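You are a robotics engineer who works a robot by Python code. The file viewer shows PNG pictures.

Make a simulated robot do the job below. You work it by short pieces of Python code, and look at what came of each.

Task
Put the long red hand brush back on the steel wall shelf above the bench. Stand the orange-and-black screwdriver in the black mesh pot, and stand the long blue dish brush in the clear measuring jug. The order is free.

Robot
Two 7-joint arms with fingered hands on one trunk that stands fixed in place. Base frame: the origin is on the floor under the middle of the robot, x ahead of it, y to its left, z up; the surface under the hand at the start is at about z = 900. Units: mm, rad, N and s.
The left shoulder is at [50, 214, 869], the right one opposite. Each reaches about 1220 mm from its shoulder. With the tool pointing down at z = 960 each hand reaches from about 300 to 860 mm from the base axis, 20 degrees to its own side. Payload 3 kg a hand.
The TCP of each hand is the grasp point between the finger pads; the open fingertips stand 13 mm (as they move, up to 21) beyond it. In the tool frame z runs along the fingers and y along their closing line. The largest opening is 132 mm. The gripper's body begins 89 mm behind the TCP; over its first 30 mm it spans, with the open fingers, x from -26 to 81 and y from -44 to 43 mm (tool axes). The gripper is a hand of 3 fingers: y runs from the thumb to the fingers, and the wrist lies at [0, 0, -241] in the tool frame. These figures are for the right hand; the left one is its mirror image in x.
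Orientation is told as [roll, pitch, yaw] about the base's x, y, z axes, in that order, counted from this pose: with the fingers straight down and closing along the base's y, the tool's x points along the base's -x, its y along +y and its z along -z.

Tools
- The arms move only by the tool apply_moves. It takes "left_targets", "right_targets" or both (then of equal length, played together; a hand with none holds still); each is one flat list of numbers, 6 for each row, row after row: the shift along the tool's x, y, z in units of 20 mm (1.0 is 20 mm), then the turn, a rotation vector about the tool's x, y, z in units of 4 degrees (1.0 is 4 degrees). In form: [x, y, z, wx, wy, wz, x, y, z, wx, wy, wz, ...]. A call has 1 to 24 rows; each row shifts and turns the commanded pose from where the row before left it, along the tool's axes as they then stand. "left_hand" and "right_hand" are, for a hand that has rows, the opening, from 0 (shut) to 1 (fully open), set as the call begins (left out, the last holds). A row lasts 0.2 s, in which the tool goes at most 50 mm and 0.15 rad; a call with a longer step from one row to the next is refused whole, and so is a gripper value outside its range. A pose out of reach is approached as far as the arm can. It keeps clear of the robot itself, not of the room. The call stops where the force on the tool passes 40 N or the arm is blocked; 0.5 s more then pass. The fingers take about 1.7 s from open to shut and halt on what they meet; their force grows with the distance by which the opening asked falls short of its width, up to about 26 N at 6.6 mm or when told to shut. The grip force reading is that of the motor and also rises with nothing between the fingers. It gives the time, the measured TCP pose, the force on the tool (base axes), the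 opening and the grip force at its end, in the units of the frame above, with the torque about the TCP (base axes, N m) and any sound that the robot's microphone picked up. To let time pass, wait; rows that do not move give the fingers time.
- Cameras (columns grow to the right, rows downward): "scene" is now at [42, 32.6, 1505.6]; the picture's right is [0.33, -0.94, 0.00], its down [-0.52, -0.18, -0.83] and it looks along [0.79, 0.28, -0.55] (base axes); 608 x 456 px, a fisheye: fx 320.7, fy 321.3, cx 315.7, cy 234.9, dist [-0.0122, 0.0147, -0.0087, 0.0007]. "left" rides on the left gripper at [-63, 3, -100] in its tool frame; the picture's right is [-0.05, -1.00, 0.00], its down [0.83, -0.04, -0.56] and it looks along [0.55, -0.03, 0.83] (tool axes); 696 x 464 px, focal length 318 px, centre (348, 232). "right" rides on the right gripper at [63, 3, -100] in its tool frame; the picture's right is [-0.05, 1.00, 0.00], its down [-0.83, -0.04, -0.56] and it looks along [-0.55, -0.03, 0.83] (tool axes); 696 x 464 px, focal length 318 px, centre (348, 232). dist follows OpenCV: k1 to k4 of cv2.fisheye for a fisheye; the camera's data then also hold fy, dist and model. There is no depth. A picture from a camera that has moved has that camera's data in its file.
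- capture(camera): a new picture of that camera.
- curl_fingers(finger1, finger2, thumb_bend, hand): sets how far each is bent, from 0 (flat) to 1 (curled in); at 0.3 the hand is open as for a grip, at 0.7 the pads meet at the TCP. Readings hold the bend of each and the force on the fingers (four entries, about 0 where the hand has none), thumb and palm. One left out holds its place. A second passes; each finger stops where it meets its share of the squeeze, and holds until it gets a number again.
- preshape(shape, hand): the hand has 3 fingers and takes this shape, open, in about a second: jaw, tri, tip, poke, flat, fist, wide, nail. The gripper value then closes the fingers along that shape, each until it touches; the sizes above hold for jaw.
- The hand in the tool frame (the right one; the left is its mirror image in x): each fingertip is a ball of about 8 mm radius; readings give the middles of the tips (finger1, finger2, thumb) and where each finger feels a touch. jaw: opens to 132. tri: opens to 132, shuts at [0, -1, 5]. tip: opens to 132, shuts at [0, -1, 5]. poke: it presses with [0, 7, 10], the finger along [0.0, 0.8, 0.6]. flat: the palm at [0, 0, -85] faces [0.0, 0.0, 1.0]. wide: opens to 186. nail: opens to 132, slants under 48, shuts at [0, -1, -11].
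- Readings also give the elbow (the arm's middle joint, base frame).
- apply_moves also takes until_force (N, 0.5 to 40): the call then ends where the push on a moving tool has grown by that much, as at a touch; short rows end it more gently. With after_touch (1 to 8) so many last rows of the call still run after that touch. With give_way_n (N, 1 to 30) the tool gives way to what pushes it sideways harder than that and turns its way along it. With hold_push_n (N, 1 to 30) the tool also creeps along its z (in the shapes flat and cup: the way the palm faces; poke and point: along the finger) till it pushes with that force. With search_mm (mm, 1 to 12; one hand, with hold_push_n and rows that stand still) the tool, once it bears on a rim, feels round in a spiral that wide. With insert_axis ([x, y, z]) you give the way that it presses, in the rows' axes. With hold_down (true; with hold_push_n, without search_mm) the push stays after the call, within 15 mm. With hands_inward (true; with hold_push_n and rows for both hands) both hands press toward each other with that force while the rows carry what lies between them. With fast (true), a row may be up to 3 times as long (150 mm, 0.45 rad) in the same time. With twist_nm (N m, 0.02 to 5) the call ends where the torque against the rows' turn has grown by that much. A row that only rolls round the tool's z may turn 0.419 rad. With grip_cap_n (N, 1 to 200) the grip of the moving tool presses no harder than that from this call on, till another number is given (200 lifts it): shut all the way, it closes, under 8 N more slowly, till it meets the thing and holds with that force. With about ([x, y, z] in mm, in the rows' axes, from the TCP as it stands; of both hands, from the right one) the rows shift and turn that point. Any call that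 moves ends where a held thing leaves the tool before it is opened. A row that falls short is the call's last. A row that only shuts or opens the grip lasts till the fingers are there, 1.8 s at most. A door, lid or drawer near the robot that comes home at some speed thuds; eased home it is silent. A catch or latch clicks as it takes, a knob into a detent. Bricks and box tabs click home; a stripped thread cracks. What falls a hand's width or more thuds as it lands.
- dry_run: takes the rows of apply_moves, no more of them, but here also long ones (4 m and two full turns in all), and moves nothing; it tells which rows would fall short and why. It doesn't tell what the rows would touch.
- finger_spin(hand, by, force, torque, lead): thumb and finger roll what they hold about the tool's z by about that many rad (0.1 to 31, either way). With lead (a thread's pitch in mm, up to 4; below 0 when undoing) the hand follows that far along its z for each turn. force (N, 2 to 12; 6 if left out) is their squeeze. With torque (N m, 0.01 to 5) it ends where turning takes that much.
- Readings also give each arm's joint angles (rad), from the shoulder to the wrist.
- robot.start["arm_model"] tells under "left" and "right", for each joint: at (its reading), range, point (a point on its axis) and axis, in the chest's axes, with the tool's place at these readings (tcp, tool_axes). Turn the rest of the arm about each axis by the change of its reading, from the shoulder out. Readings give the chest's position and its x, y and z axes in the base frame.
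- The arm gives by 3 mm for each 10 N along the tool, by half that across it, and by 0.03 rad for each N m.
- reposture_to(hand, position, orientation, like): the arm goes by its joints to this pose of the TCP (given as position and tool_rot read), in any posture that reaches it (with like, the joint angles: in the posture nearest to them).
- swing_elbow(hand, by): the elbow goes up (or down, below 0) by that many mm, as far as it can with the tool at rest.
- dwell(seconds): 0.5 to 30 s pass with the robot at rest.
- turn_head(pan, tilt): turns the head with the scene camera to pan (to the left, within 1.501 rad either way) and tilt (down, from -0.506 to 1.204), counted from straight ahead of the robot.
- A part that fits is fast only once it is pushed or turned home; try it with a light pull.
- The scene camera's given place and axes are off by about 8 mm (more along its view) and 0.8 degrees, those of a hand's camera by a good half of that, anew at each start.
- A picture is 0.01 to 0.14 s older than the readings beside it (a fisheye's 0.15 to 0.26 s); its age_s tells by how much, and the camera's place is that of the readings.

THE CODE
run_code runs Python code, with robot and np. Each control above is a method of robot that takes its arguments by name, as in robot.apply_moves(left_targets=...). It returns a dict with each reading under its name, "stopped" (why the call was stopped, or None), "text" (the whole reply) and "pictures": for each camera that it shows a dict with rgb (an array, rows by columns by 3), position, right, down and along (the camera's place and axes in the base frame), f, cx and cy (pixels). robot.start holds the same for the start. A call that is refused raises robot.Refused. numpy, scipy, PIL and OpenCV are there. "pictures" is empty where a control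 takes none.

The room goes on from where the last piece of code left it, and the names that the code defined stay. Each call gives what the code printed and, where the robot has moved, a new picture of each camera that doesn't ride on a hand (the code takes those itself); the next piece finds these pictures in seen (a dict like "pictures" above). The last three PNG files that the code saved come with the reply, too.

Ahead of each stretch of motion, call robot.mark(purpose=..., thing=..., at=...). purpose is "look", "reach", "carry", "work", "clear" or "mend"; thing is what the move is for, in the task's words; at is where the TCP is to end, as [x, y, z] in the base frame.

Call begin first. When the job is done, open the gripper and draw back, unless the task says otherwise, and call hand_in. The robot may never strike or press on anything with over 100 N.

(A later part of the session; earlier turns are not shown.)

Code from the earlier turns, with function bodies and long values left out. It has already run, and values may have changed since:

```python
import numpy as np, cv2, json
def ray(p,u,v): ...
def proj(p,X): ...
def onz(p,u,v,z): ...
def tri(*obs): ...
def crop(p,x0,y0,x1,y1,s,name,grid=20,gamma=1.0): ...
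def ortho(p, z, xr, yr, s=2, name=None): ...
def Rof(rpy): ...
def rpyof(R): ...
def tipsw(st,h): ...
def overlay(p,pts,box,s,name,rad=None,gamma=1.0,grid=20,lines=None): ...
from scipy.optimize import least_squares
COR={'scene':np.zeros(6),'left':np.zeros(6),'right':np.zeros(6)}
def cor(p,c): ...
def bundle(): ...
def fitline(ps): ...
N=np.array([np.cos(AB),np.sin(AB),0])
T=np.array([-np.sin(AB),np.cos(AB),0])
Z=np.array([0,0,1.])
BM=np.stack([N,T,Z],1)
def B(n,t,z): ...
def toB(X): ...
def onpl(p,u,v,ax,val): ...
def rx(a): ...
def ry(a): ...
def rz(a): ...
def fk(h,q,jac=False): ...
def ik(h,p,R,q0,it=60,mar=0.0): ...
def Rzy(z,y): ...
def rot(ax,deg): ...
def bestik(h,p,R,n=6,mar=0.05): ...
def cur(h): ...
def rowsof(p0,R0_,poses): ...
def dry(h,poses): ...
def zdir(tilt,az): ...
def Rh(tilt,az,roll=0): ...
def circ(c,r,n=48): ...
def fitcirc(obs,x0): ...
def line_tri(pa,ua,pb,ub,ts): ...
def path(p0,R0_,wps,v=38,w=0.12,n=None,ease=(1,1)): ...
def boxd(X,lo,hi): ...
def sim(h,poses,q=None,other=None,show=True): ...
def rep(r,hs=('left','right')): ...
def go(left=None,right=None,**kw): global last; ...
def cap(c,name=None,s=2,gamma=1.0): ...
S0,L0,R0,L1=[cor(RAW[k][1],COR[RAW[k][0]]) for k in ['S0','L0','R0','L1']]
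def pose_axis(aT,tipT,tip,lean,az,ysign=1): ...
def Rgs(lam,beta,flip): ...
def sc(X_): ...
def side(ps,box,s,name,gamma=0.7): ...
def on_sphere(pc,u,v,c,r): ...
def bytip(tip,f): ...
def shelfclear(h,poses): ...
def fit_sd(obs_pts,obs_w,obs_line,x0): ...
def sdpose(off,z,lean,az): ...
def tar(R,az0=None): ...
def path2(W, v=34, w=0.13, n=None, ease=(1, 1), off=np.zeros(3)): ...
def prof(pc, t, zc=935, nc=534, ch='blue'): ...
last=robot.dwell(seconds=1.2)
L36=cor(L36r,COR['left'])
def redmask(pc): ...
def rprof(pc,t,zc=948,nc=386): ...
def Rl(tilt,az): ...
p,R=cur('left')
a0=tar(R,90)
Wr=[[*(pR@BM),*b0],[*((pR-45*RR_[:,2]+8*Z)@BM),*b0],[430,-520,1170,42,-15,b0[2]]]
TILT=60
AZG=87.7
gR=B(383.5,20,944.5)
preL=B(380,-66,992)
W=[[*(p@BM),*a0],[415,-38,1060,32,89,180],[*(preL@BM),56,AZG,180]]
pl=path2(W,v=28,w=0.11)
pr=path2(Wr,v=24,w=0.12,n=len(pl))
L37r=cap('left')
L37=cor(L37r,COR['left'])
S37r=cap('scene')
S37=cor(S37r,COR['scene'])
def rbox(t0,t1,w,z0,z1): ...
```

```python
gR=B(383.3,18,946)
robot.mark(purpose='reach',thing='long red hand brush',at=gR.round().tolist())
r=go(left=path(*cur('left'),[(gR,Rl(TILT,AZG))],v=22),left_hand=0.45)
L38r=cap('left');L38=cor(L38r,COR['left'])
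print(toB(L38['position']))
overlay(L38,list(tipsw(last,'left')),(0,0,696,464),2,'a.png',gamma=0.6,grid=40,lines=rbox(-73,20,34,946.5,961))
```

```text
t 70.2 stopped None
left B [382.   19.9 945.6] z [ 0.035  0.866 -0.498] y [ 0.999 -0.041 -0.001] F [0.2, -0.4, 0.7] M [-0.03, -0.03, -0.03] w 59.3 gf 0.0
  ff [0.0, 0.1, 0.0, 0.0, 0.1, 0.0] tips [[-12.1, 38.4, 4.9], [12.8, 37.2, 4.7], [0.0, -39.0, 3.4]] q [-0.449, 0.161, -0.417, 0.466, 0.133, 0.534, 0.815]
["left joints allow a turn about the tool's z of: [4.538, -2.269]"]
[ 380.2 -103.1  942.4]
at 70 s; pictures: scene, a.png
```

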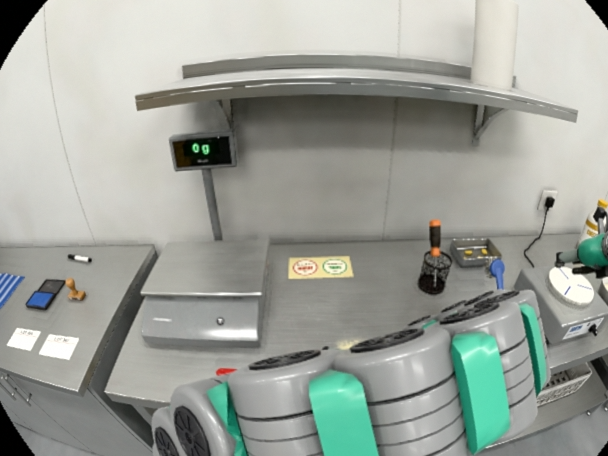

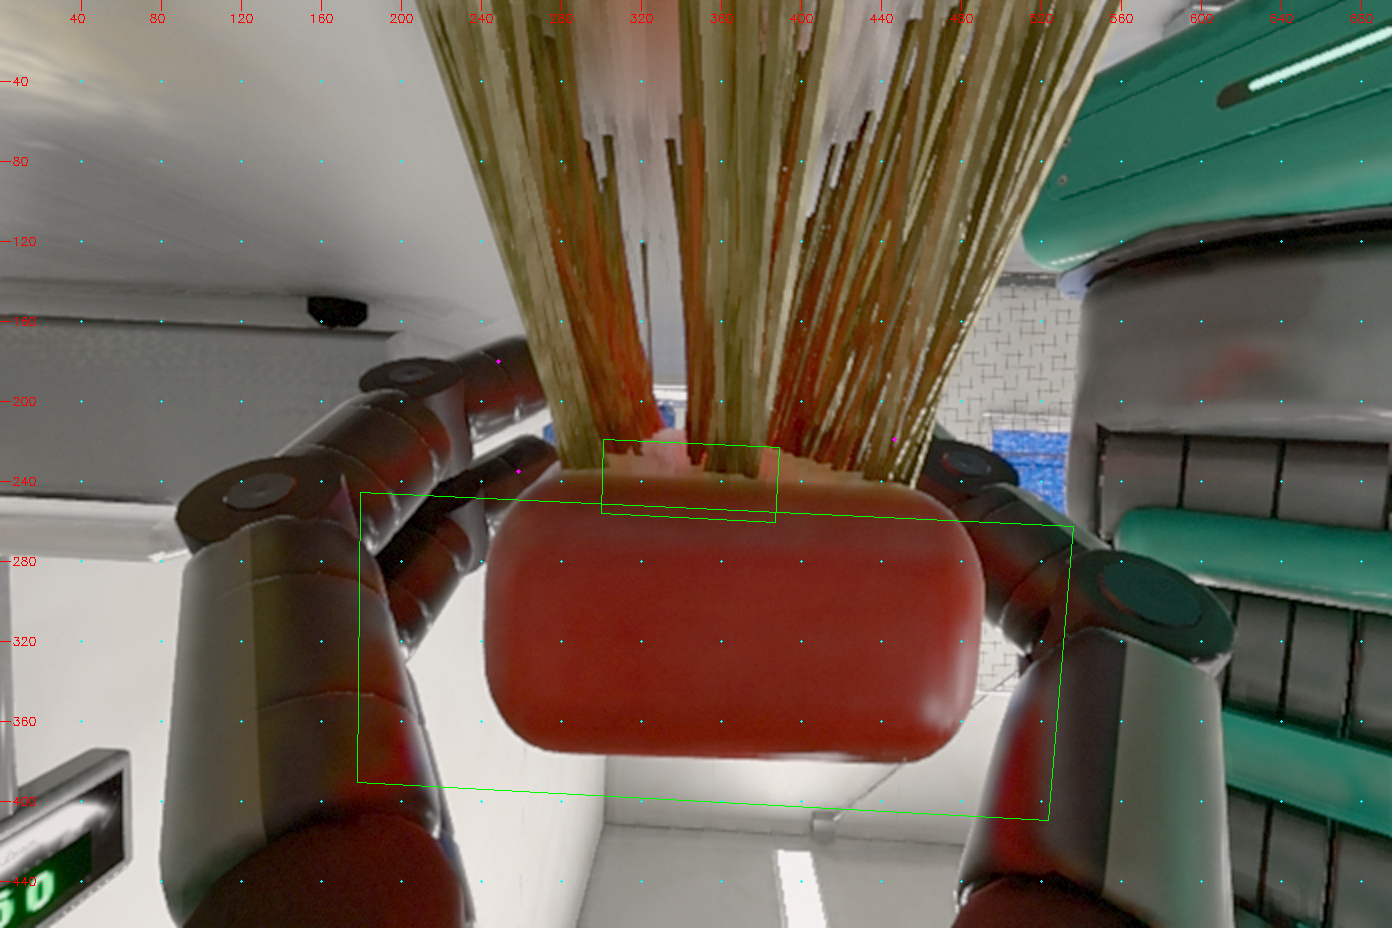

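```python
p,R=cur('left')
r=go(left=[(p,R)],left_hand=0.0,grip_cap_n=20)
L39r=cap('left','a.png',gamma=0.6)
```

```text
t 71.9 stopped None
left B [381.9  19.7 945.7] z [ 0.035  0.866 -0.498] y [ 0.999 -0.041 -0.001] F [1.0, -0.2, -0.2] M [0.01, 0.02, -0.02] w 28.6 gf 4.6
  ff [0.8, 0.1, 0.0, 0.0, 0.6, 0.1] tips [[-12.3, 18.4, 5.9], [11.3, 25.7, 6.0], [0.1, -25.8, 3.4]] q [-0.449, 0.161, -0.417, 0.466, 0.133, 0.534, 0.817]
['left_touch: [[-12.0, 10.8, 6.1], -, [-1.0, -16.8, 3.2]]', "left joints allow a turn about the tool's z of: [4.538, -2.269]"]
at 72 s; pictures: scene, a.png
```

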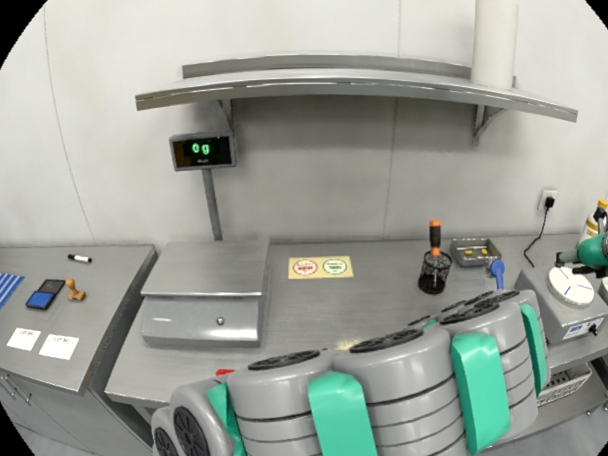

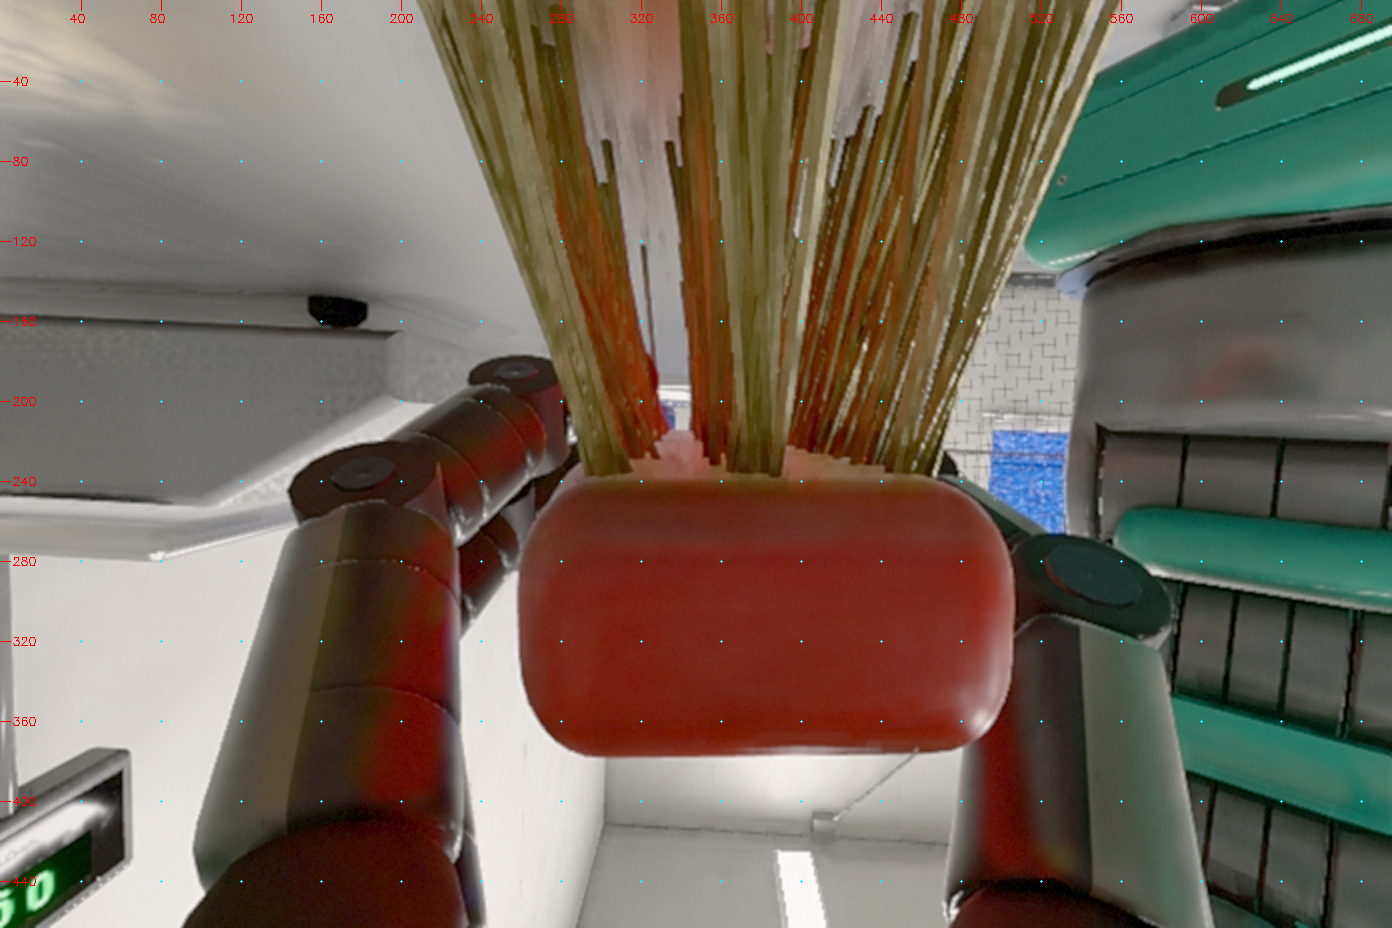

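```python
last=robot.dwell(seconds=0.5);rep(last,['left'])
L40r=cap('left','a.png',gamma=0.6)
```

```text
t 72.4 stopped None
left B [381.9  20.  945.3] z [ 0.035  0.866 -0.498] y [ 0.999 -0.041 -0.001] F [-0.7, 0.5, -1.2] M [0.02, 0.01, 0.0] w 27.3 gf 20.0
  ff [6.7, 10.1, 0.0, 0.0, 16.4, 0.0] tips [[-11.5, 14.3, 5.5], [12.4, 24.3, 5.2], [0.7, -22.0, 2.7]] q [-0.449, 0.161, -0.417, 0.466, 0.133, 0.534, 0.817]
['left_touch: [[-10.7, 10.1, 4.9], [10.9, 20.7, 3.7], [-0.5, -16.4, 2.8]]']
at 72 s; pictures: scene, a.png
```

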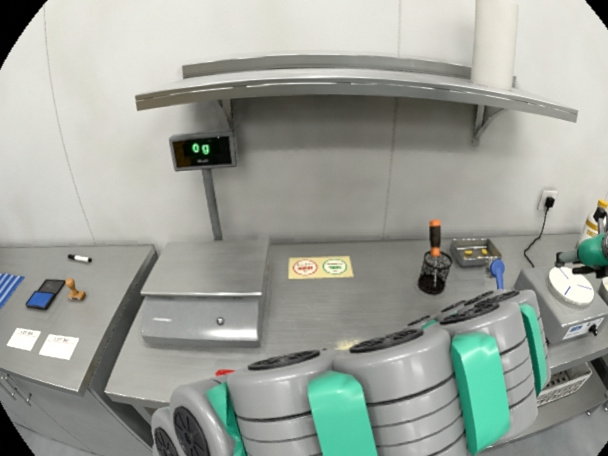

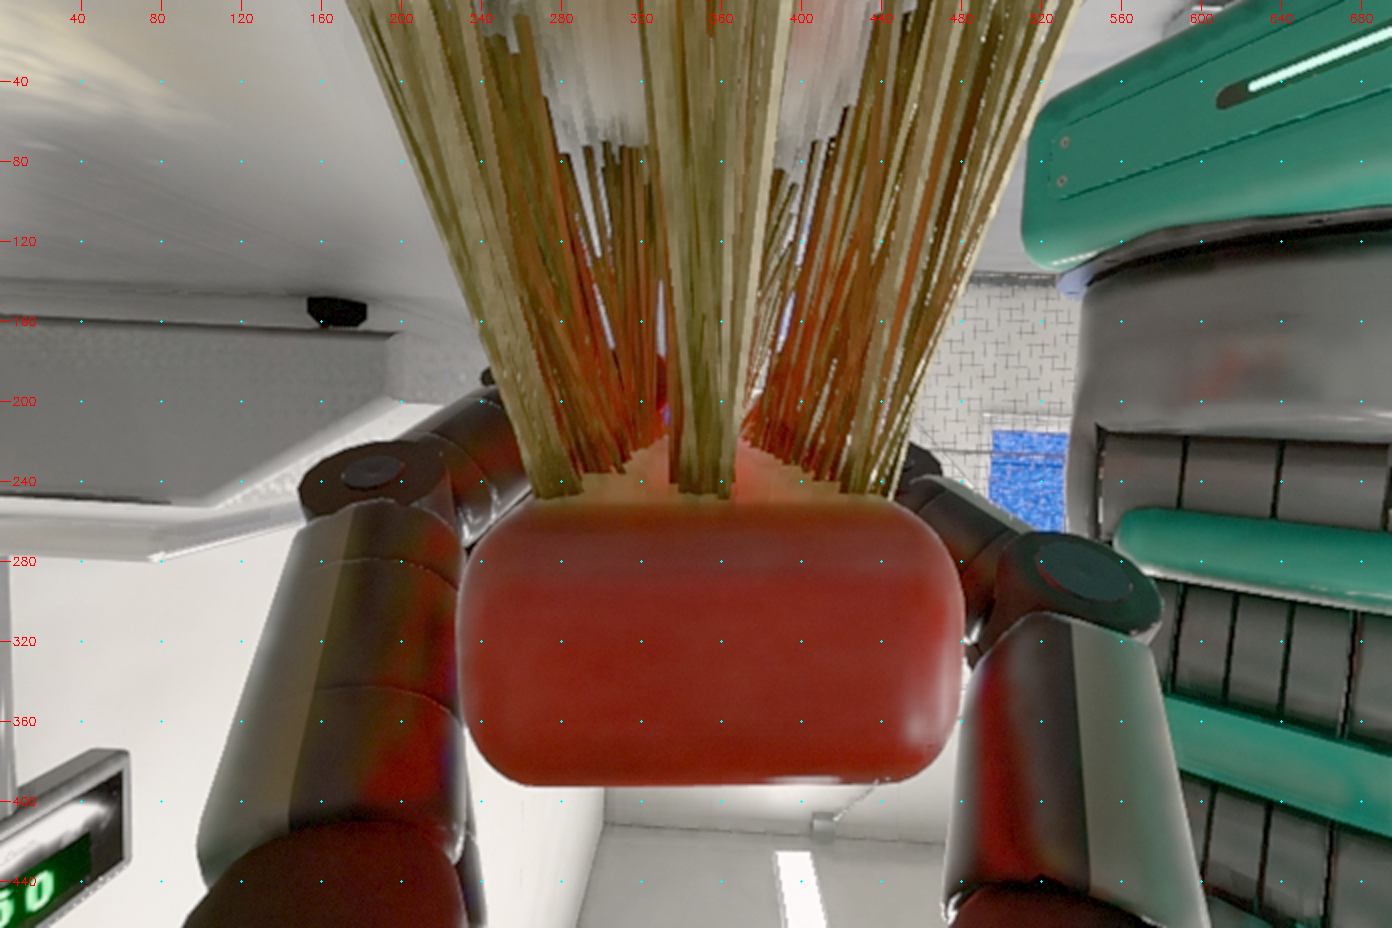

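```python
p,R=cur('left');zgrip=p[2]
robot.mark(purpose='carry',thing='long red hand brush',at=B(757,190,1500).round().tolist())
r=go(left=path(p,R,[(p+25*Z,R)],n=5))
L41r=cap('left')
last=robot.dwell(seconds=1.5);rep(last,['left'])
L42r=cap('left')
side([L40r,L41r,L42r],(150,0,560,464),1.2,'a.png',0.6)
S42r=cap('scene');crop(S42r,180,330,380,430,5,'b.png')
```

```text
t 73.7 stopped None
left B [383.2  18.9 972.2] z [ 0.039  0.866 -0.499] y [ 0.999 -0.045  0.   ] F [-0.2, -0.3, -1.4] M [-0.05, 0.01, -0.02] w 27.1 gf 20.4
  ff [8.1, 10.5, 0.0, 0.0, 17.7, 0.0] tips [[-11.8, 13.9, 3.5], [12.4, 24.3, 5.2], [0.7, -22.0, 2.7]] q [-0.442, 0.145, -0.414, 0.459, 0.112, 0.553, 0.789]
['left_touch: [[-11.3, 9.0, 5.2], [10.4, 19.4, 5.1], [-0.2, -16.0, 3.3]]', "left joints allow a turn about the tool's z of: [4.363, -2.443]"]
t 75.2 stopped None
left B [383.1  18.9 972. ] z [ 0.036  0.865 -0.5  ] y [ 0.999 -0.042 -0.001] F [0.5, 0.3, -2.6] M [0.02, -0.04, -0.04] w 27.1 gf 20.9
  ff [8.0, 10.6, 0.0, 0.1, 17.7, 0.1] tips [[-11.8, 13.9, 3.5], [12.4, 24.3, 5.2], [0.7, -22.0, 2.7]] q [-0.442, 0.145, -0.414, 0.459, 0.112, 0.553, 0.789]
['left_touch: [[-11.3, 8.8, 4.0], [11.2, 20.1, 4.9], [0.3, -16.0, 2.9]]']
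at 75 s; pictures: scene, a.png, b.png
```

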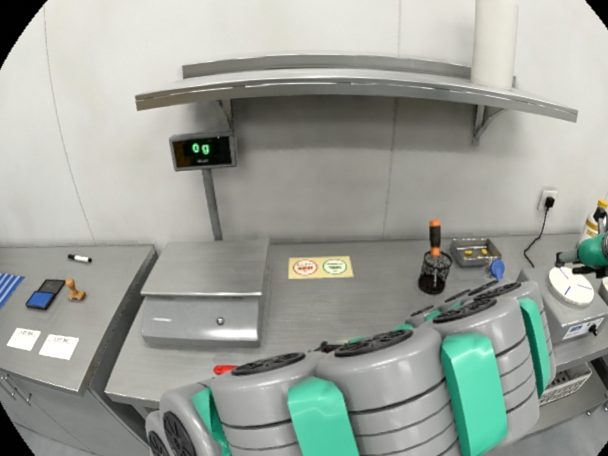

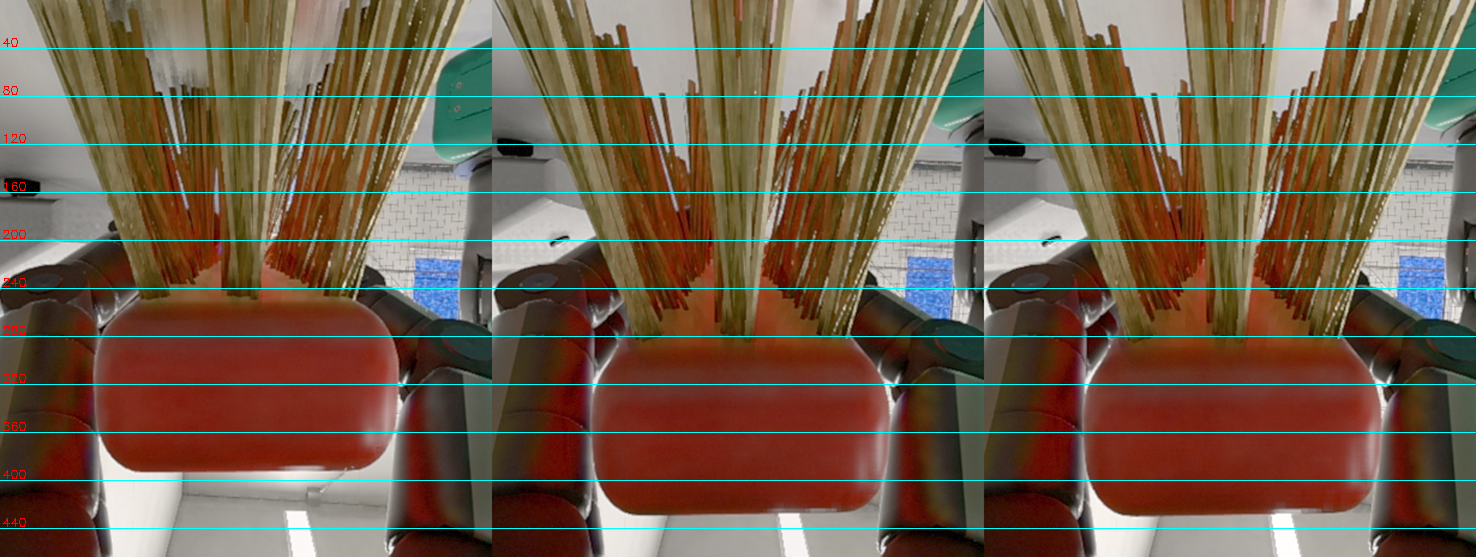

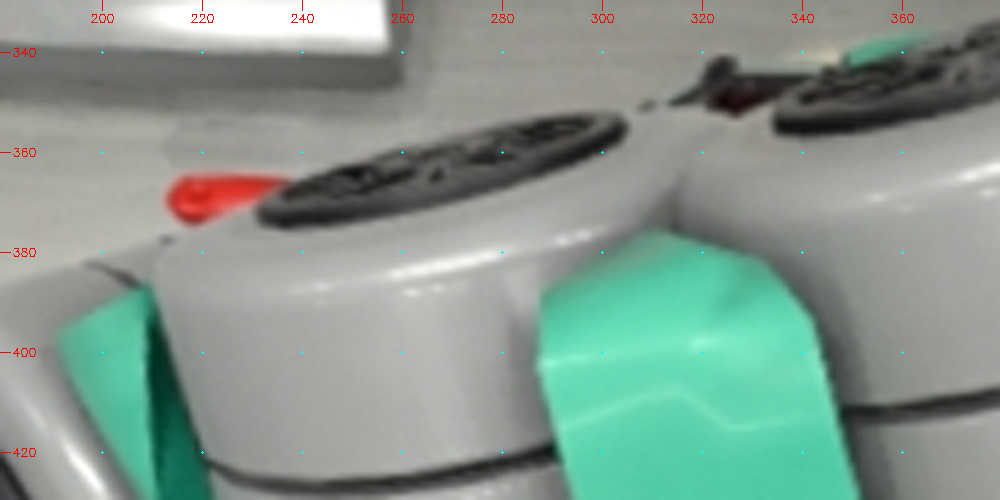

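```python
p,R=cur('left');a0=tar(R);a0[2]%=360;print(a0)
Rg0=Rl(60,AZG);pg0=B(382,20,zgrip)
def brushpts():
    c=lambda t,s,z:B(382+0.04*(t-20)+s,t,z)
    P_=[c(-72,s,901) for s in (-25,25)]+[c(80,s,901) for s in (-25,25)]+[c(208,0,955),c(208,0,975),c(150,0,950),c(-75,0,960)]
    P_=np.array(P_)-pg0;P_=P_@rot(N,-2).T+2*Z
    return P_@Rg0
BT=brushpts()
W=[[*(p@BM),*a0],[392,26,1060,60,84,180],[440,90,1290,61,62,180],[468,135,1480,62,44,180],[515,155,1545,62,37,180]]
pl=path2(W,v=36,w=0.11);print(len(pl))
q=sim('left',pl)
print([round(boxd(pp+BT@RR.T,[640,-645,1415],[940,350,1462]).min()) for pp,RR in pl])
W2=[W[-1],[650,178,1540,62,35,180],[757,190,1520,62,35,180]]
p2=path2(W2,v=30);q=sim('left',p2+[(B(757,190,1495),Rl(62,35))],q)
print([round(boxd(pp+BT@RR.T,[640,-645,1415],[940,350,1462]).min()) for pp,RR in p2])
print(toB(B(757,190,1498)+BT@Rl(62,35).T))
print(dry('left',pl+[p2[3],p2[-1],(B(757,190,1495),Rl(62,35))]))
```

```text
[ 59.9886977   87.59342866 180.03309482]
20
0 [384.0, 19.0, 985.0] [-0.44, 0.14, -0.41, 0.46, 0.1, 0.56, 0.77] err 0 0.0 shelf 355 12 arm 134
1 [386.0, 21.0, 1010.0] [-0.43, 0.12, -0.41, 0.45, 0.06, 0.58, 0.73] err 0 0.0 shelf 342 12 arm 136
2 [390.0, 24.0, 1044.0] [-0.43, 0.1, -0.4, 0.44, 0.02, 0.59, 0.68] err 0 0.0 shelf 327 12 arm 140
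3 [394.0, 28.0, 1077.0] [-0.42, 0.08, -0.39, 0.43, -0.03, 0.61, 0.62] err 0 0.0 shelf 313 13 arm 145
4 [400.0, 35.0, 1110.0] [-0.42, 0.06, -0.39, 0.43, -0.09, 0.62, 0.54] err 0 0.0 shelf 296 13 arm 152
5 [407.0, 44.0, 1143.0] [-0.42, 0.05, -0.38, 0.43, -0.15, 0.62, 0.47] err 0 0.0 shelf 282 13 arm 159
6 [415.0, 54.0, 1175.0] [-0.42, 0.03, -0.36, 0.42, -0.22, 0.62, 0.39] err 0 0.0 shelf 272 13 arm 167
7 [422.0, 64.0, 1206.0] [-0.41, 0.01, -0.35, 0.42, -0.28, 0.62, 0.3] err 0 0.0 shelf 264 14 arm 177
8 [430.0, 75.0, 1238.0] [-0.41, -0.01, -0.34, 0.42, -0.35, 0.61, 0.22] err 0 0.0 shelf 255 14 arm 187
9 [436.0, 85.0, 1270.0] [-0.4, -0.02, -0.32, 0.41, -0.42, 0.61, 0.13] err 0 0.0 shelf 248 14 arm 200
10 [442.0, 93.0, 1303.0] [-0.39, -0.04, -0.3, 0.4, -0.48, 0.61, 0.05] err 0 0.0 shelf 245 14 arm 215
11 [446.0, 101.0, 1336.0] [-0.38, -0.05, -0.27, 0.39, -0.54, 0.61, -0.04] err 0 0.0 shelf 247 14 arm 230
12 [450.0, 109.0, 1369.0] [-0.37, -0.06, -0.25, 0.37, -0.6, 0.61, -0.13] err 0 0.0 shelf 250 14 arm 245
13 [454.0, 116.0, 1402.0] [-0.36, -0.06, -0.23, 0.35, -0.66, 0.62, -0.22] err 0 0.0 shelf 255 14 arm 259
14 [458.0, 124.0, 1435.0] [-0.35, -0.06, -0.2, 0.33, -0.72, 0.62, -0.32] err 0 0.0 shelf 263 14 arm 276
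15 [465.0, 132.0, 1468.0] [-0.34, -0.06, -0.17, 0.31, -0.77, 0.62, -0.42] err 0 0.0 shelf 271 14 arm 293
16 [476.0, 140.0, 1499.0] [-0.33, -0.06, -0.14, 0.28, -0.83, 0.62, -0.53] err 0 0.0 shelf 277 14 arm 293
17 [494.0, 148.0, 1523.0] [-0.31, -0.04, -0.11, 0.25, -0.87, 0.62, -0.62] err 0 0.0 shelf 276 14 arm 292
18 [508.0, 153.0, 1538.0] [-0.3, -0.04, -0.09, 0.23, -0.9, 0.61, -0.69] err 0 0.0 shelf 274 14 arm 292
19 [515.0, 155.0, 1545.0] [-0.3, -0.03, -0.09, 0.22, -0.91, 0.61, -0.72] err 0 0.0 shelf 273 14 arm 292
[475, 450, 417, 384, 348, 312, 276, 239, 203, 168, 135, 106, 83, 69, 57, 46, 54, 73, 76, 74]
0 [525.0, 157.0, 1545.0] [-0.29, -0.03, -0.08, 0.22, -0.92, 0.61, -0.73] err 0 0.0 shelf 265 14 arm 292
1 [545.0, 161.0, 1545.0] [-0.28, -0.02, -0.06, 0.22, -0.93, 0.6, -0.74] err 0 0.0 shelf 249 14 arm 292
2 [572.0, 166.0, 1544.0] [-0.26, -0.0, -0.04, 0.21, -0.95, 0.58, -0.76] err 0 0.0 shelf 228 14 arm 291
3 [600.0, 170.0, 1543.0] [-0.24, 0.01, -0.02, 0.2, -0.97, 0.57, -0.78] err 0 0.0 shelf 208 14 arm 291
4 [627.0, 175.0, 1541.0] [-0.23, 0.03, -0.01, 0.18, -0.99, 0.56, -0.81] err 0 0.0 shelf 188 14 arm 291
5 [654.0, 178.0, 1540.0] [-0.22, 0.05, 0.01, 0.16, -1.0, 0.56, -0.84] err 0 0.0 shelf 169 14 arm 290
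6 [681.0, 182.0, 1536.0] [-0.21, 0.07, 0.02, 0.14, -1.01, 0.55, -0.87] err 0 0.0 shelf 151 14 arm 290
7 [708.0, 185.0, 1532.0] [-0.2, 0.09, 0.04, 0.12, -1.02, 0.54, -0.9] err 0 0.0 shelf 135 14 arm 290
8 [733.0, 188.0, 1526.0] [-0.19, 0.12, 0.05, 0.1, -1.02, 0.54, -0.93] err 0 0.0 shelf 121 14 arm 290
9 [749.0, 189.0, 1522.0] [-0.19, 0.13, 0.06, 0.08, -1.02, 0.54, -0.96] err 0 0.0 shelf 113 14 arm 289
10 [757.0, 190.0, 1520.0] [-0.19, 0.14, 0.06, 0.07, -1.02, 0.54, -0.98] err 0 0.0 shelf 110 14 arm 289
11 [757.0, 190.0, 1495.0] [-0.19, 0.11, 0.07, 0.14, -1.04, 0.51, -0.84] err 0 0.0 shelf 85 14 arm 290
[65, 51, 40, 39, 37, 35, 32, 27, 22, 18, 16]
[[ 666.4  157.  1455.7]
 [ 696.7  117.2 1455.7]
 [ 791.   244.2 1455.7]
 [ 821.3  204.5 1455.7]
 [ 911.   297.9 1509.7]
 [ 911.   297.9 1529.7]
 [ 863.5  264.6 1504.7]
 [ 679.1  135.4 1514.7]]
every row is in reach
left fingertips at the last pose, as now bent (base frame): [[639.0, 453.0, 1483.0], [655.0, 458.0, 1504.0], [611.0, 477.0, 1494.0]]
at 75 s; pictures: scene
```

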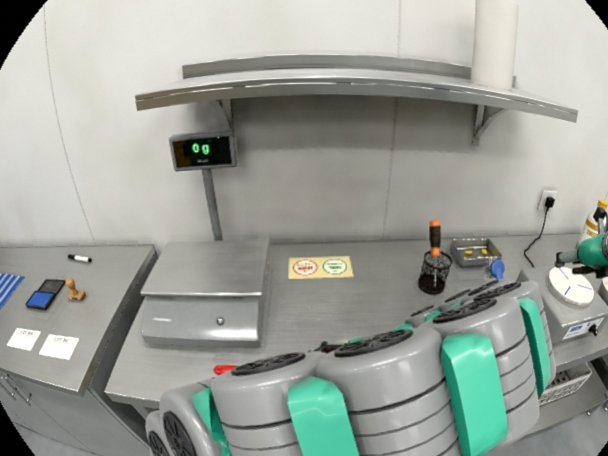

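```python
robot.mark(purpose='carry',thing='long red hand brush',at=B(757,190,1498).round().tolist())
r=go(left=pl)
L43r=cap('left');L43=cor(L43r,COR['left']);S43r=cap('scene');S43=cor(S43r,COR['scene'])
shelfL=[np.array([B(648,t,1455) for t in np.linspace(-200,350,30)]+[B(n_,350,1455) for n_ in np.linspace(648,940,10)]+[B(940,t,1455) for t in np.linspace(350,-200,30)]),np.array([B(940,t,1494) for t in np.linspace(350,-200,30)])]
def front(pc,L): return L[(L-pc['position'])@pc['along']>20]
overlay(L43,[],(0,0,696,464),2,'a.png',gamma=0.7,grid=40,lines=[front(L43,L) for L in shelfL])
p,R=cur('left')
overlay(S43,list(p+BT@R.T),(100,0,420,160),4,'b.png',gamma=0.9,grid=20,lines=shelfL)
```

```text
t 80.4 stopped None
left B [ 516.3  153.1 1545.7] z [ 0.699  0.538 -0.471] y [ 0.607 -0.795 -0.007] F [-0.4, 0.2, -2.4] M [0.03, 0.02, 0.02] w 26.9 gf 19.6
  ff [7.2, 10.1, 0.1, 0.1, 17.0, 0.0] tips [[-12.7, 13.1, 3.6], [12.4, 24.3, 5.2], [0.7, -22.0, 2.7]] q [-0.394, -0.026, -0.065, 0.223, -1.009, 0.627, -0.696]
['left_touch: [[-10.1, 7.9, 2.6], [11.6, 20.3, 4.6], [0.3, -15.8, 2.9]]', "left joints allow a turn about the tool's z of: [2.269, -3.84]"]
at 80 s; pictures: scene, a.png, b.png
```

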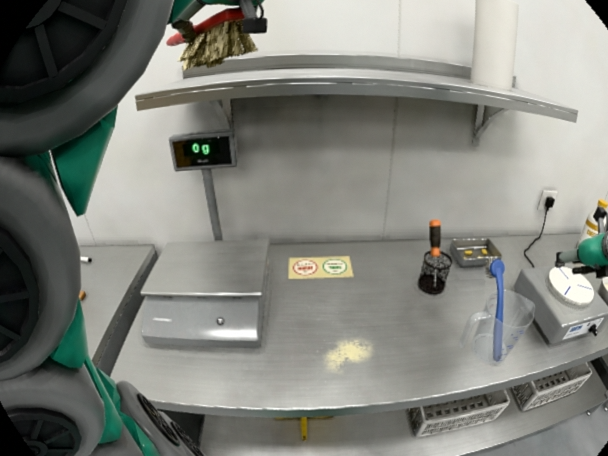

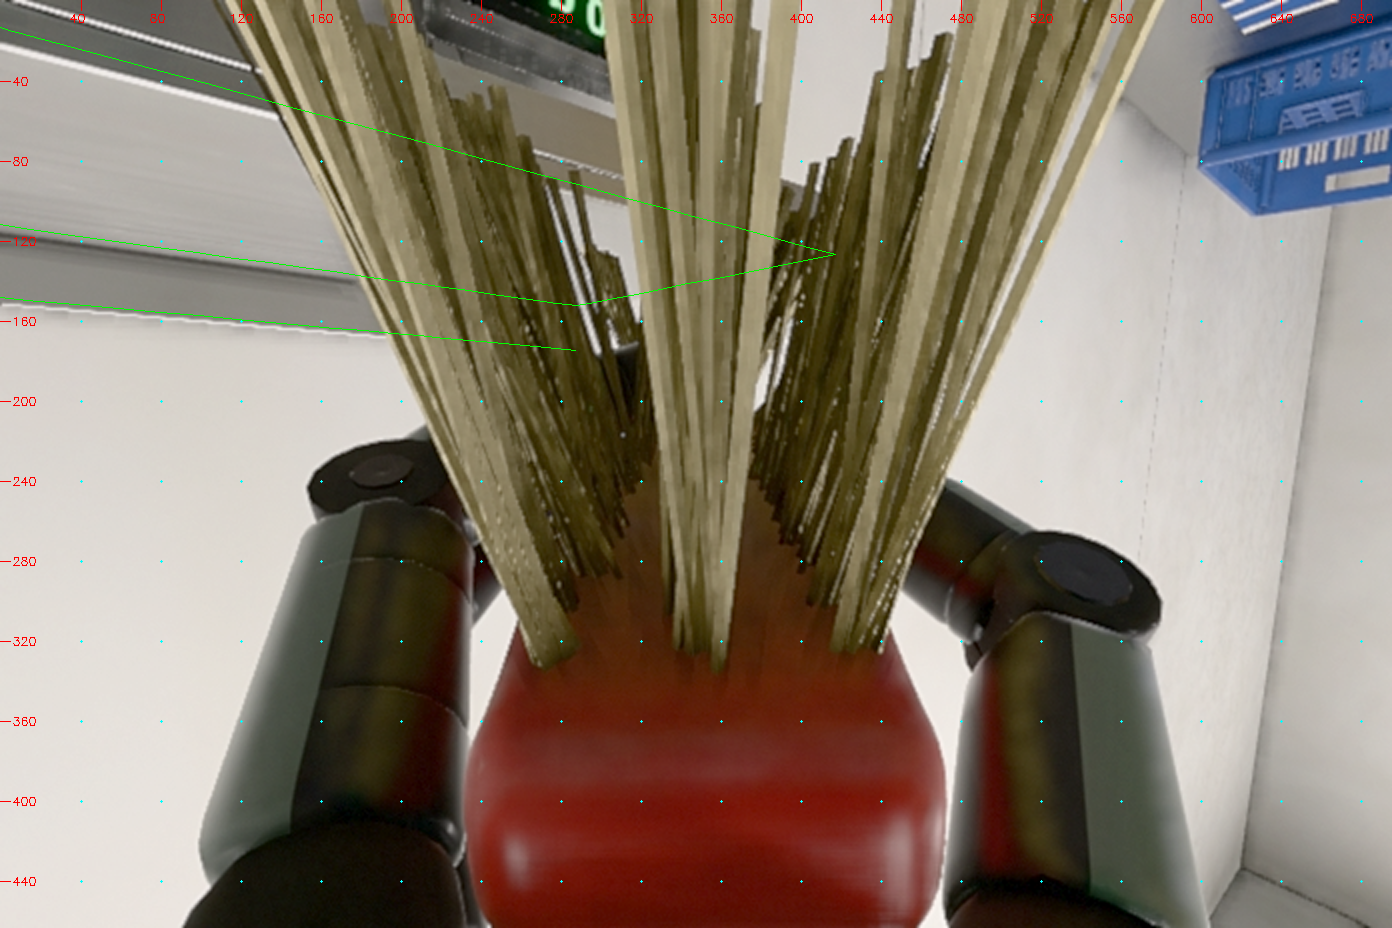

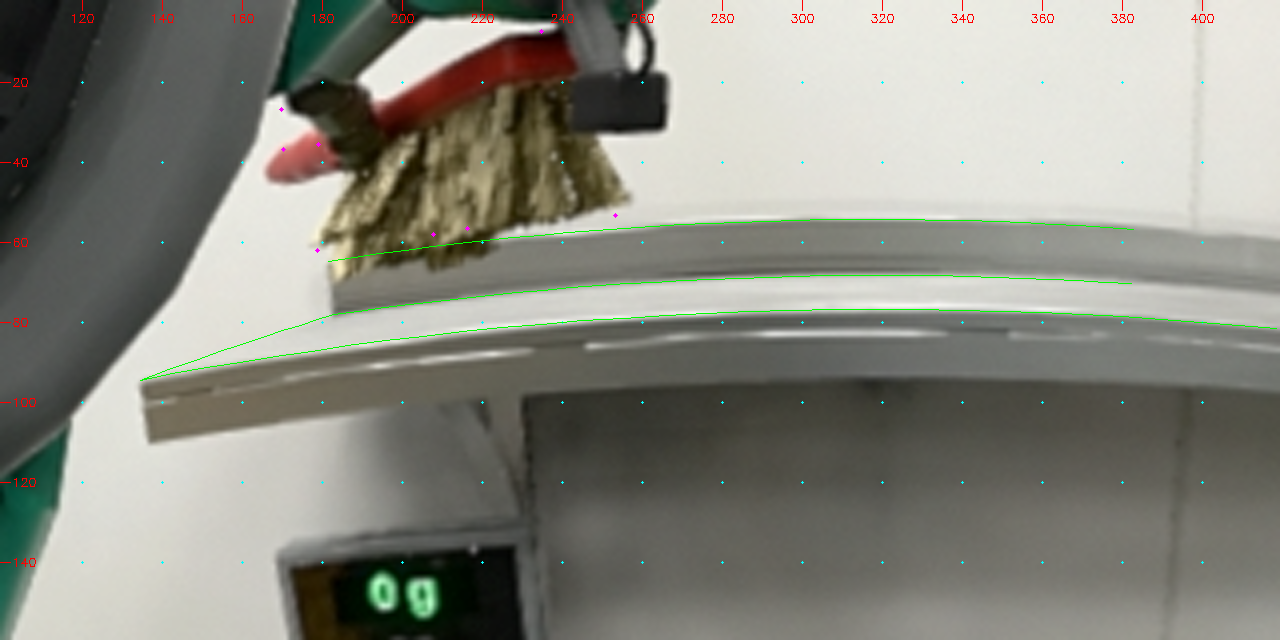

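```python
def edge_fit(obs,x0):
    def res(x):
        r=[]
        for pc,u,v in obs:
            o_,d_=ray(pc,u,v);o_=o_@BM;d_=d_@BM;e=np.array([d_[0],d_[2]]);e/=np.linalg.norm(e)
            r.append(e[0]*(x[1]-o_[2])-e[1]*(x[0]-o_[0]))
        return r
    s=least_squares(res,x0);return s.x.round(1),s.fun.round(1)
crop(L43r,0,0,200,180,5,'a.png',gamma=0.8,grid=10)
print(toB(L43['position']))
print('front',edge_fit([(L43,0,20),(L43,136,56.5),(S43,200,83.5),(S43,260,78.5),(S43,350,77.5)],[648,1455]))
print('back z',[toB(onpl(L43,u,v,N,939)) for u,v in [(0,117),(170,139.5)]],'upstand',[toB(onpl(L43,u,v,N,939)) for u,v in [(0,150.5),(190,167)]])
p,R=cur('left')
# head's end, underside: width 27.8 known
for nm,pc,u,v,wpx in [('before',L38,366.5,237,250),('now',L43,352.5,352,241)]:
    dist=27.8*pc['f']/wpx;o_,d_=ray(pc,u,v);X_=o_+d_*dist/(d_@pc['along'])
    pp,RR=(pg0,Rg0) if nm=='before' else (p,R);print(nm,(Rg0@RR.T@(X_-pp))@BM)
# handle end by the scene camera, at its known distance from the grip
Xe=on_sphere(S43,166,42,p,187);print((Rg0@R.T@(Xe-p))@BM)
crop(S43r,150,0,290,80,9,'b.png',gamma=0.9,grid=10)
```

```text
[ 418.7   76.9 1536.4]
front (array([ 659.6, 1454.3]), array([ 0.2, -0.2, -0.9,  0.1,  0.8]))
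back z [array([9.3900e+02, 2.0000e-01, 1.4605e+03]), array([ 939. ,  164.9, 1460.3])] upstand [array([ 939. ,   -1.5, 1496.7]), array([ 939. ,  190.6, 1496.3])]
before [-3.34524460e+00 -8.78405402e+01 -4.38694261e-02]
now [ -4.18918731 -88.32277138  10.99598394]
[ -2.23100279 186.93295392  -4.48256244]
at 80 s; pictures: a.png, b.png
```

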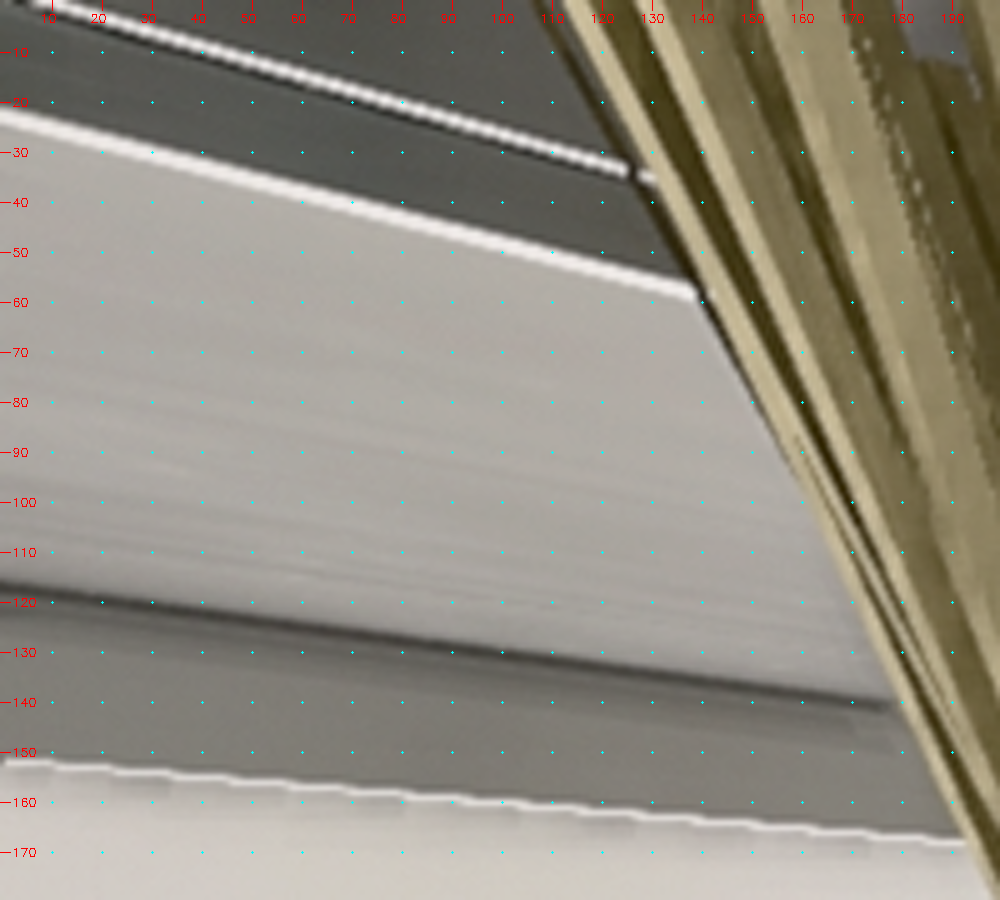

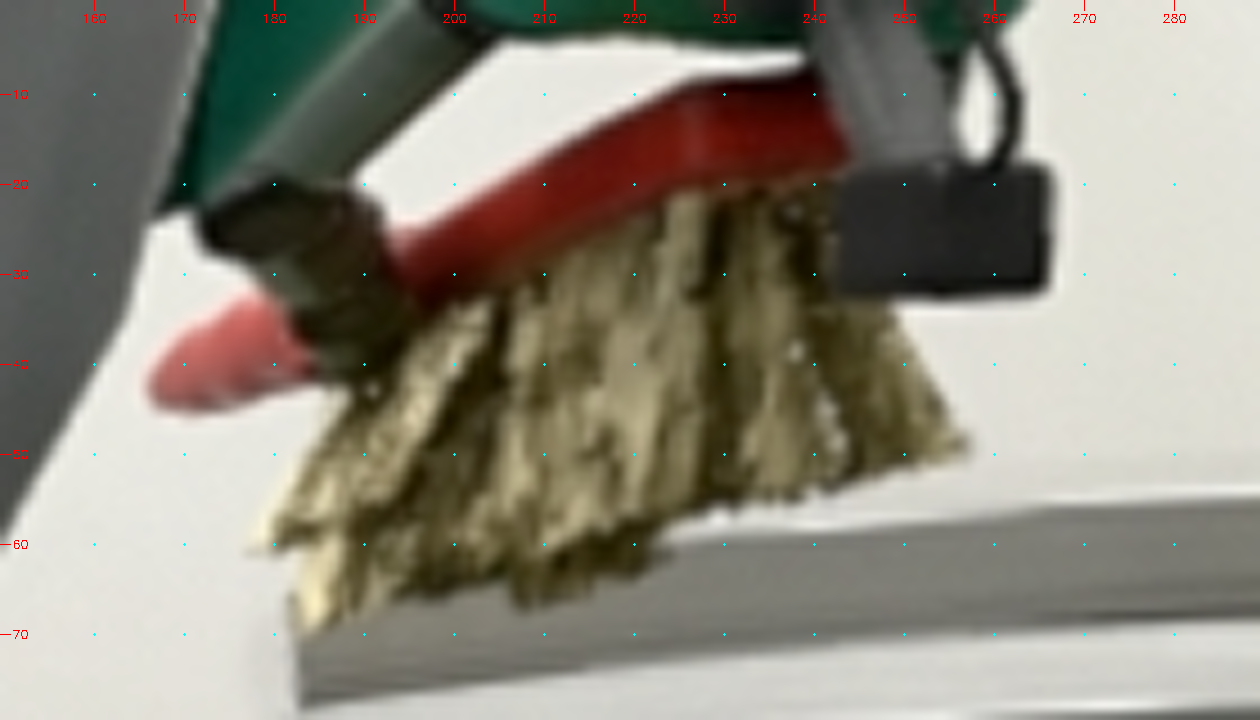

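```python
def brushpts(pitch,dz):
    c=lambda t,s,z:B(382+0.04*(t-20)+s,t,z)
    P_=[c(-72,s,901) for s in (-25,25)]+[c(82,s,901) for s in (-25,25)]+[c(208,0,955),c(208,0,975),c(150,0,950),c(-70,0,960)]
    P_=(np.array(P_)-pg0)@rot(N,-pitch).T+dz*Z
    return P_@Rg0
BT=brushpts(7.7,-0.8)
a0=tar(R);a0[2]%=360
for az in (38,42,46):
    W2=[[*(p@BM),*a0],[600,168,1546,67,az-1,180],[700,180,1540,67.7,az,180],[770,185,1522,67.7,az,180]]
    p2=path2(W2,v=28);q=sim('left',p2,show=False);print(az,len(p2),q.round(2),np.round(ik('left',*p2[-1],q)[1:]))
    print([round(boxd(pp+BT@RR.T,[645,-645,1415],[940,350,1460]).min()) for pp,RR in p2])
    print(toB(B(770,185,1502)+BT@Rl(67.7,az).T)[:5].tolist())
    print(dry('left',p2+[(B(770,185,1492),Rl(67.7,az))]).split('\n')[0])
```

```text
38 12 [-0.23  0.13  0.07  0.11 -1.15  0.51 -0.83] [0. 0.]
[67, 52, 40, 40, 40, 39, 37, 35, 31, 24, 19, 17]
[[681.5, 147.3, 1456.8], [713.8, 109.1, 1457.0], [803.0, 242.1, 1456.8], [835.3, 204.0, 1457.0], [918.3, 300.9, 1510.9]]
every row is in reach
42 12 [-0.21  0.16  0.05  0.08 -1.17  0.53 -0.84] [0. 0.]
[67, 53, 41, 40, 40, 39, 37, 35, 31, 24, 19, 17]
[[684.4, 141.2, 1456.8], [719.3, 105.4, 1457.0], [798.9, 244.3, 1456.8], [833.8, 208.5, 1457.0], [909.9, 311.0, 1510.9]]
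every row is in reach
46 12 [-0.18  0.2   0.03  0.03 -1.18  0.56 -0.89] [0. 0.]
[68, 53, 41, 40, 40, 39, 37, 35, 31, 24, 19, 17]
[[687.6, 135.3, 1456.8], [724.9, 102.1, 1457.0], [794.7, 246.2, 1456.8], [832.0, 212.9, 1457.0], [900.8, 320.4, 1510.9]]
every row is in reach
at 80 s; pictures: scene
```

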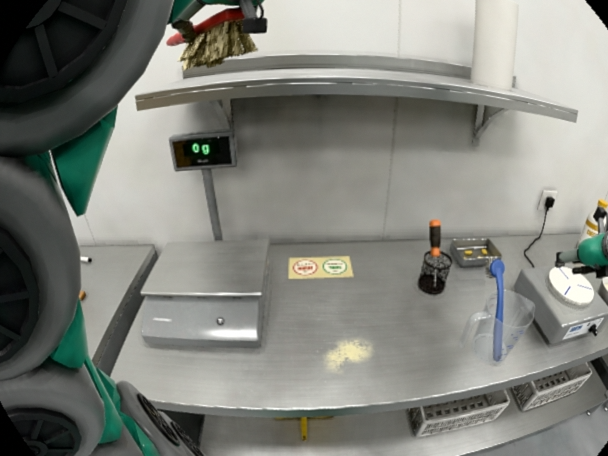

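```python
az=42
W2=[[*(p@BM),*a0],[600,160,1546,67,az-1,180],[700,168,1540,68,az,180],[771,172,1520,68,az,180]]
p2=path2(W2,v=28);Rp=Rl(68,az)
t_=dry('left',p2+[(B(771,172,1492),Rp)]);print(t_);assert t_.startswith('every')
robot.mark(purpose='carry',thing='long red hand brush',at=B(771,172,1501).round().tolist())
r=go(left=p2)
assert r['stopped'] is None
L44r=cap('left')
r=go(left=[(B(771,172,z),Rp) for z in (1515,1510,1506,1503,1500,1497,1494,1491,1488)],until_force=4.0)
L45r=cap('left');L45=cor(L45r,COR['left']);S45r=cap('scene');S45=cor(S45r,COR['scene'])
side([L44r,L45r],(0,0,696,464),1,'a.png',0.7)
crop(S45r,140,10,320,120,7,'b.png',gamma=0.9,grid=10)
```

```text
every row is in reach
left fingertips at the last pose, as now bent (base frame): [[659.0, 445.0, 1480.0], [674.0, 448.0, 1502.0], [629.0, 463.0, 1492.0]]
t 83.3 stopped None
left B [ 768.6  169.5 1521.4] z [ 0.694  0.618 -0.37 ] y [ 0.665 -0.747  0.   ] F [0.4, 0.4, -2.6] M [0.02, 0.0, 0.02] w 26.4 gf 20.0
  ff [6.4, 10.8, 0.0, 0.1, 16.9, 0.1] tips [[-12.2, 14.0, 3.8], [12.4, 24.3, 5.2], [0.7, -22.0, 2.7]] q [-0.171, 0.159, 0.023, 0.089, -1.124, 0.531, -0.799]
['left_touch: [[-10.9, 6.9, 2.3], [10.7, 19.8, 4.7], [-0.6, -16.5, 3.1]]', "left joints allow a turn about the tool's z of: [2.094, -4.189]"]
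t 84.9 stopped stopped in row 5 (left hand): the force on the tool changed by as much as was asked; the commanded pose now lies on the row's line, as far along as the tool got
left B [ 772.5  171.7 1504.3] z [ 0.688  0.62  -0.378] y [ 0.67  -0.742  0.002] F [-0.2, 0.2, 0.7] M [-0.1, 0.04, -0.01] w 26.3 gf 19.8
  ff [6.3, 11.1, 0.0, 0.0, 17.1, 1.5] tips [[-11.8, 12.3, 3.9], [12.4, 24.3, 5.2], [0.7, -22.0, 2.7]] q [-0.168, 0.147, 0.028, 0.115, -1.121, 0.522, -0.738]
['left_touch: [[-9.4, 8.0, 2.4], [11.4, 19.9, 5.1], [1.4, -15.5, 2.8]]', "left joints allow a turn about the tool's z of: [2.269, -3.665]", "stopped in row 5 (left hand): the force on the tool changed by as much as was asked; the commanded pose now lies on the row's line, as far along as the tool got"]
at 85 s; pictures: scene, a.png, b.png
```

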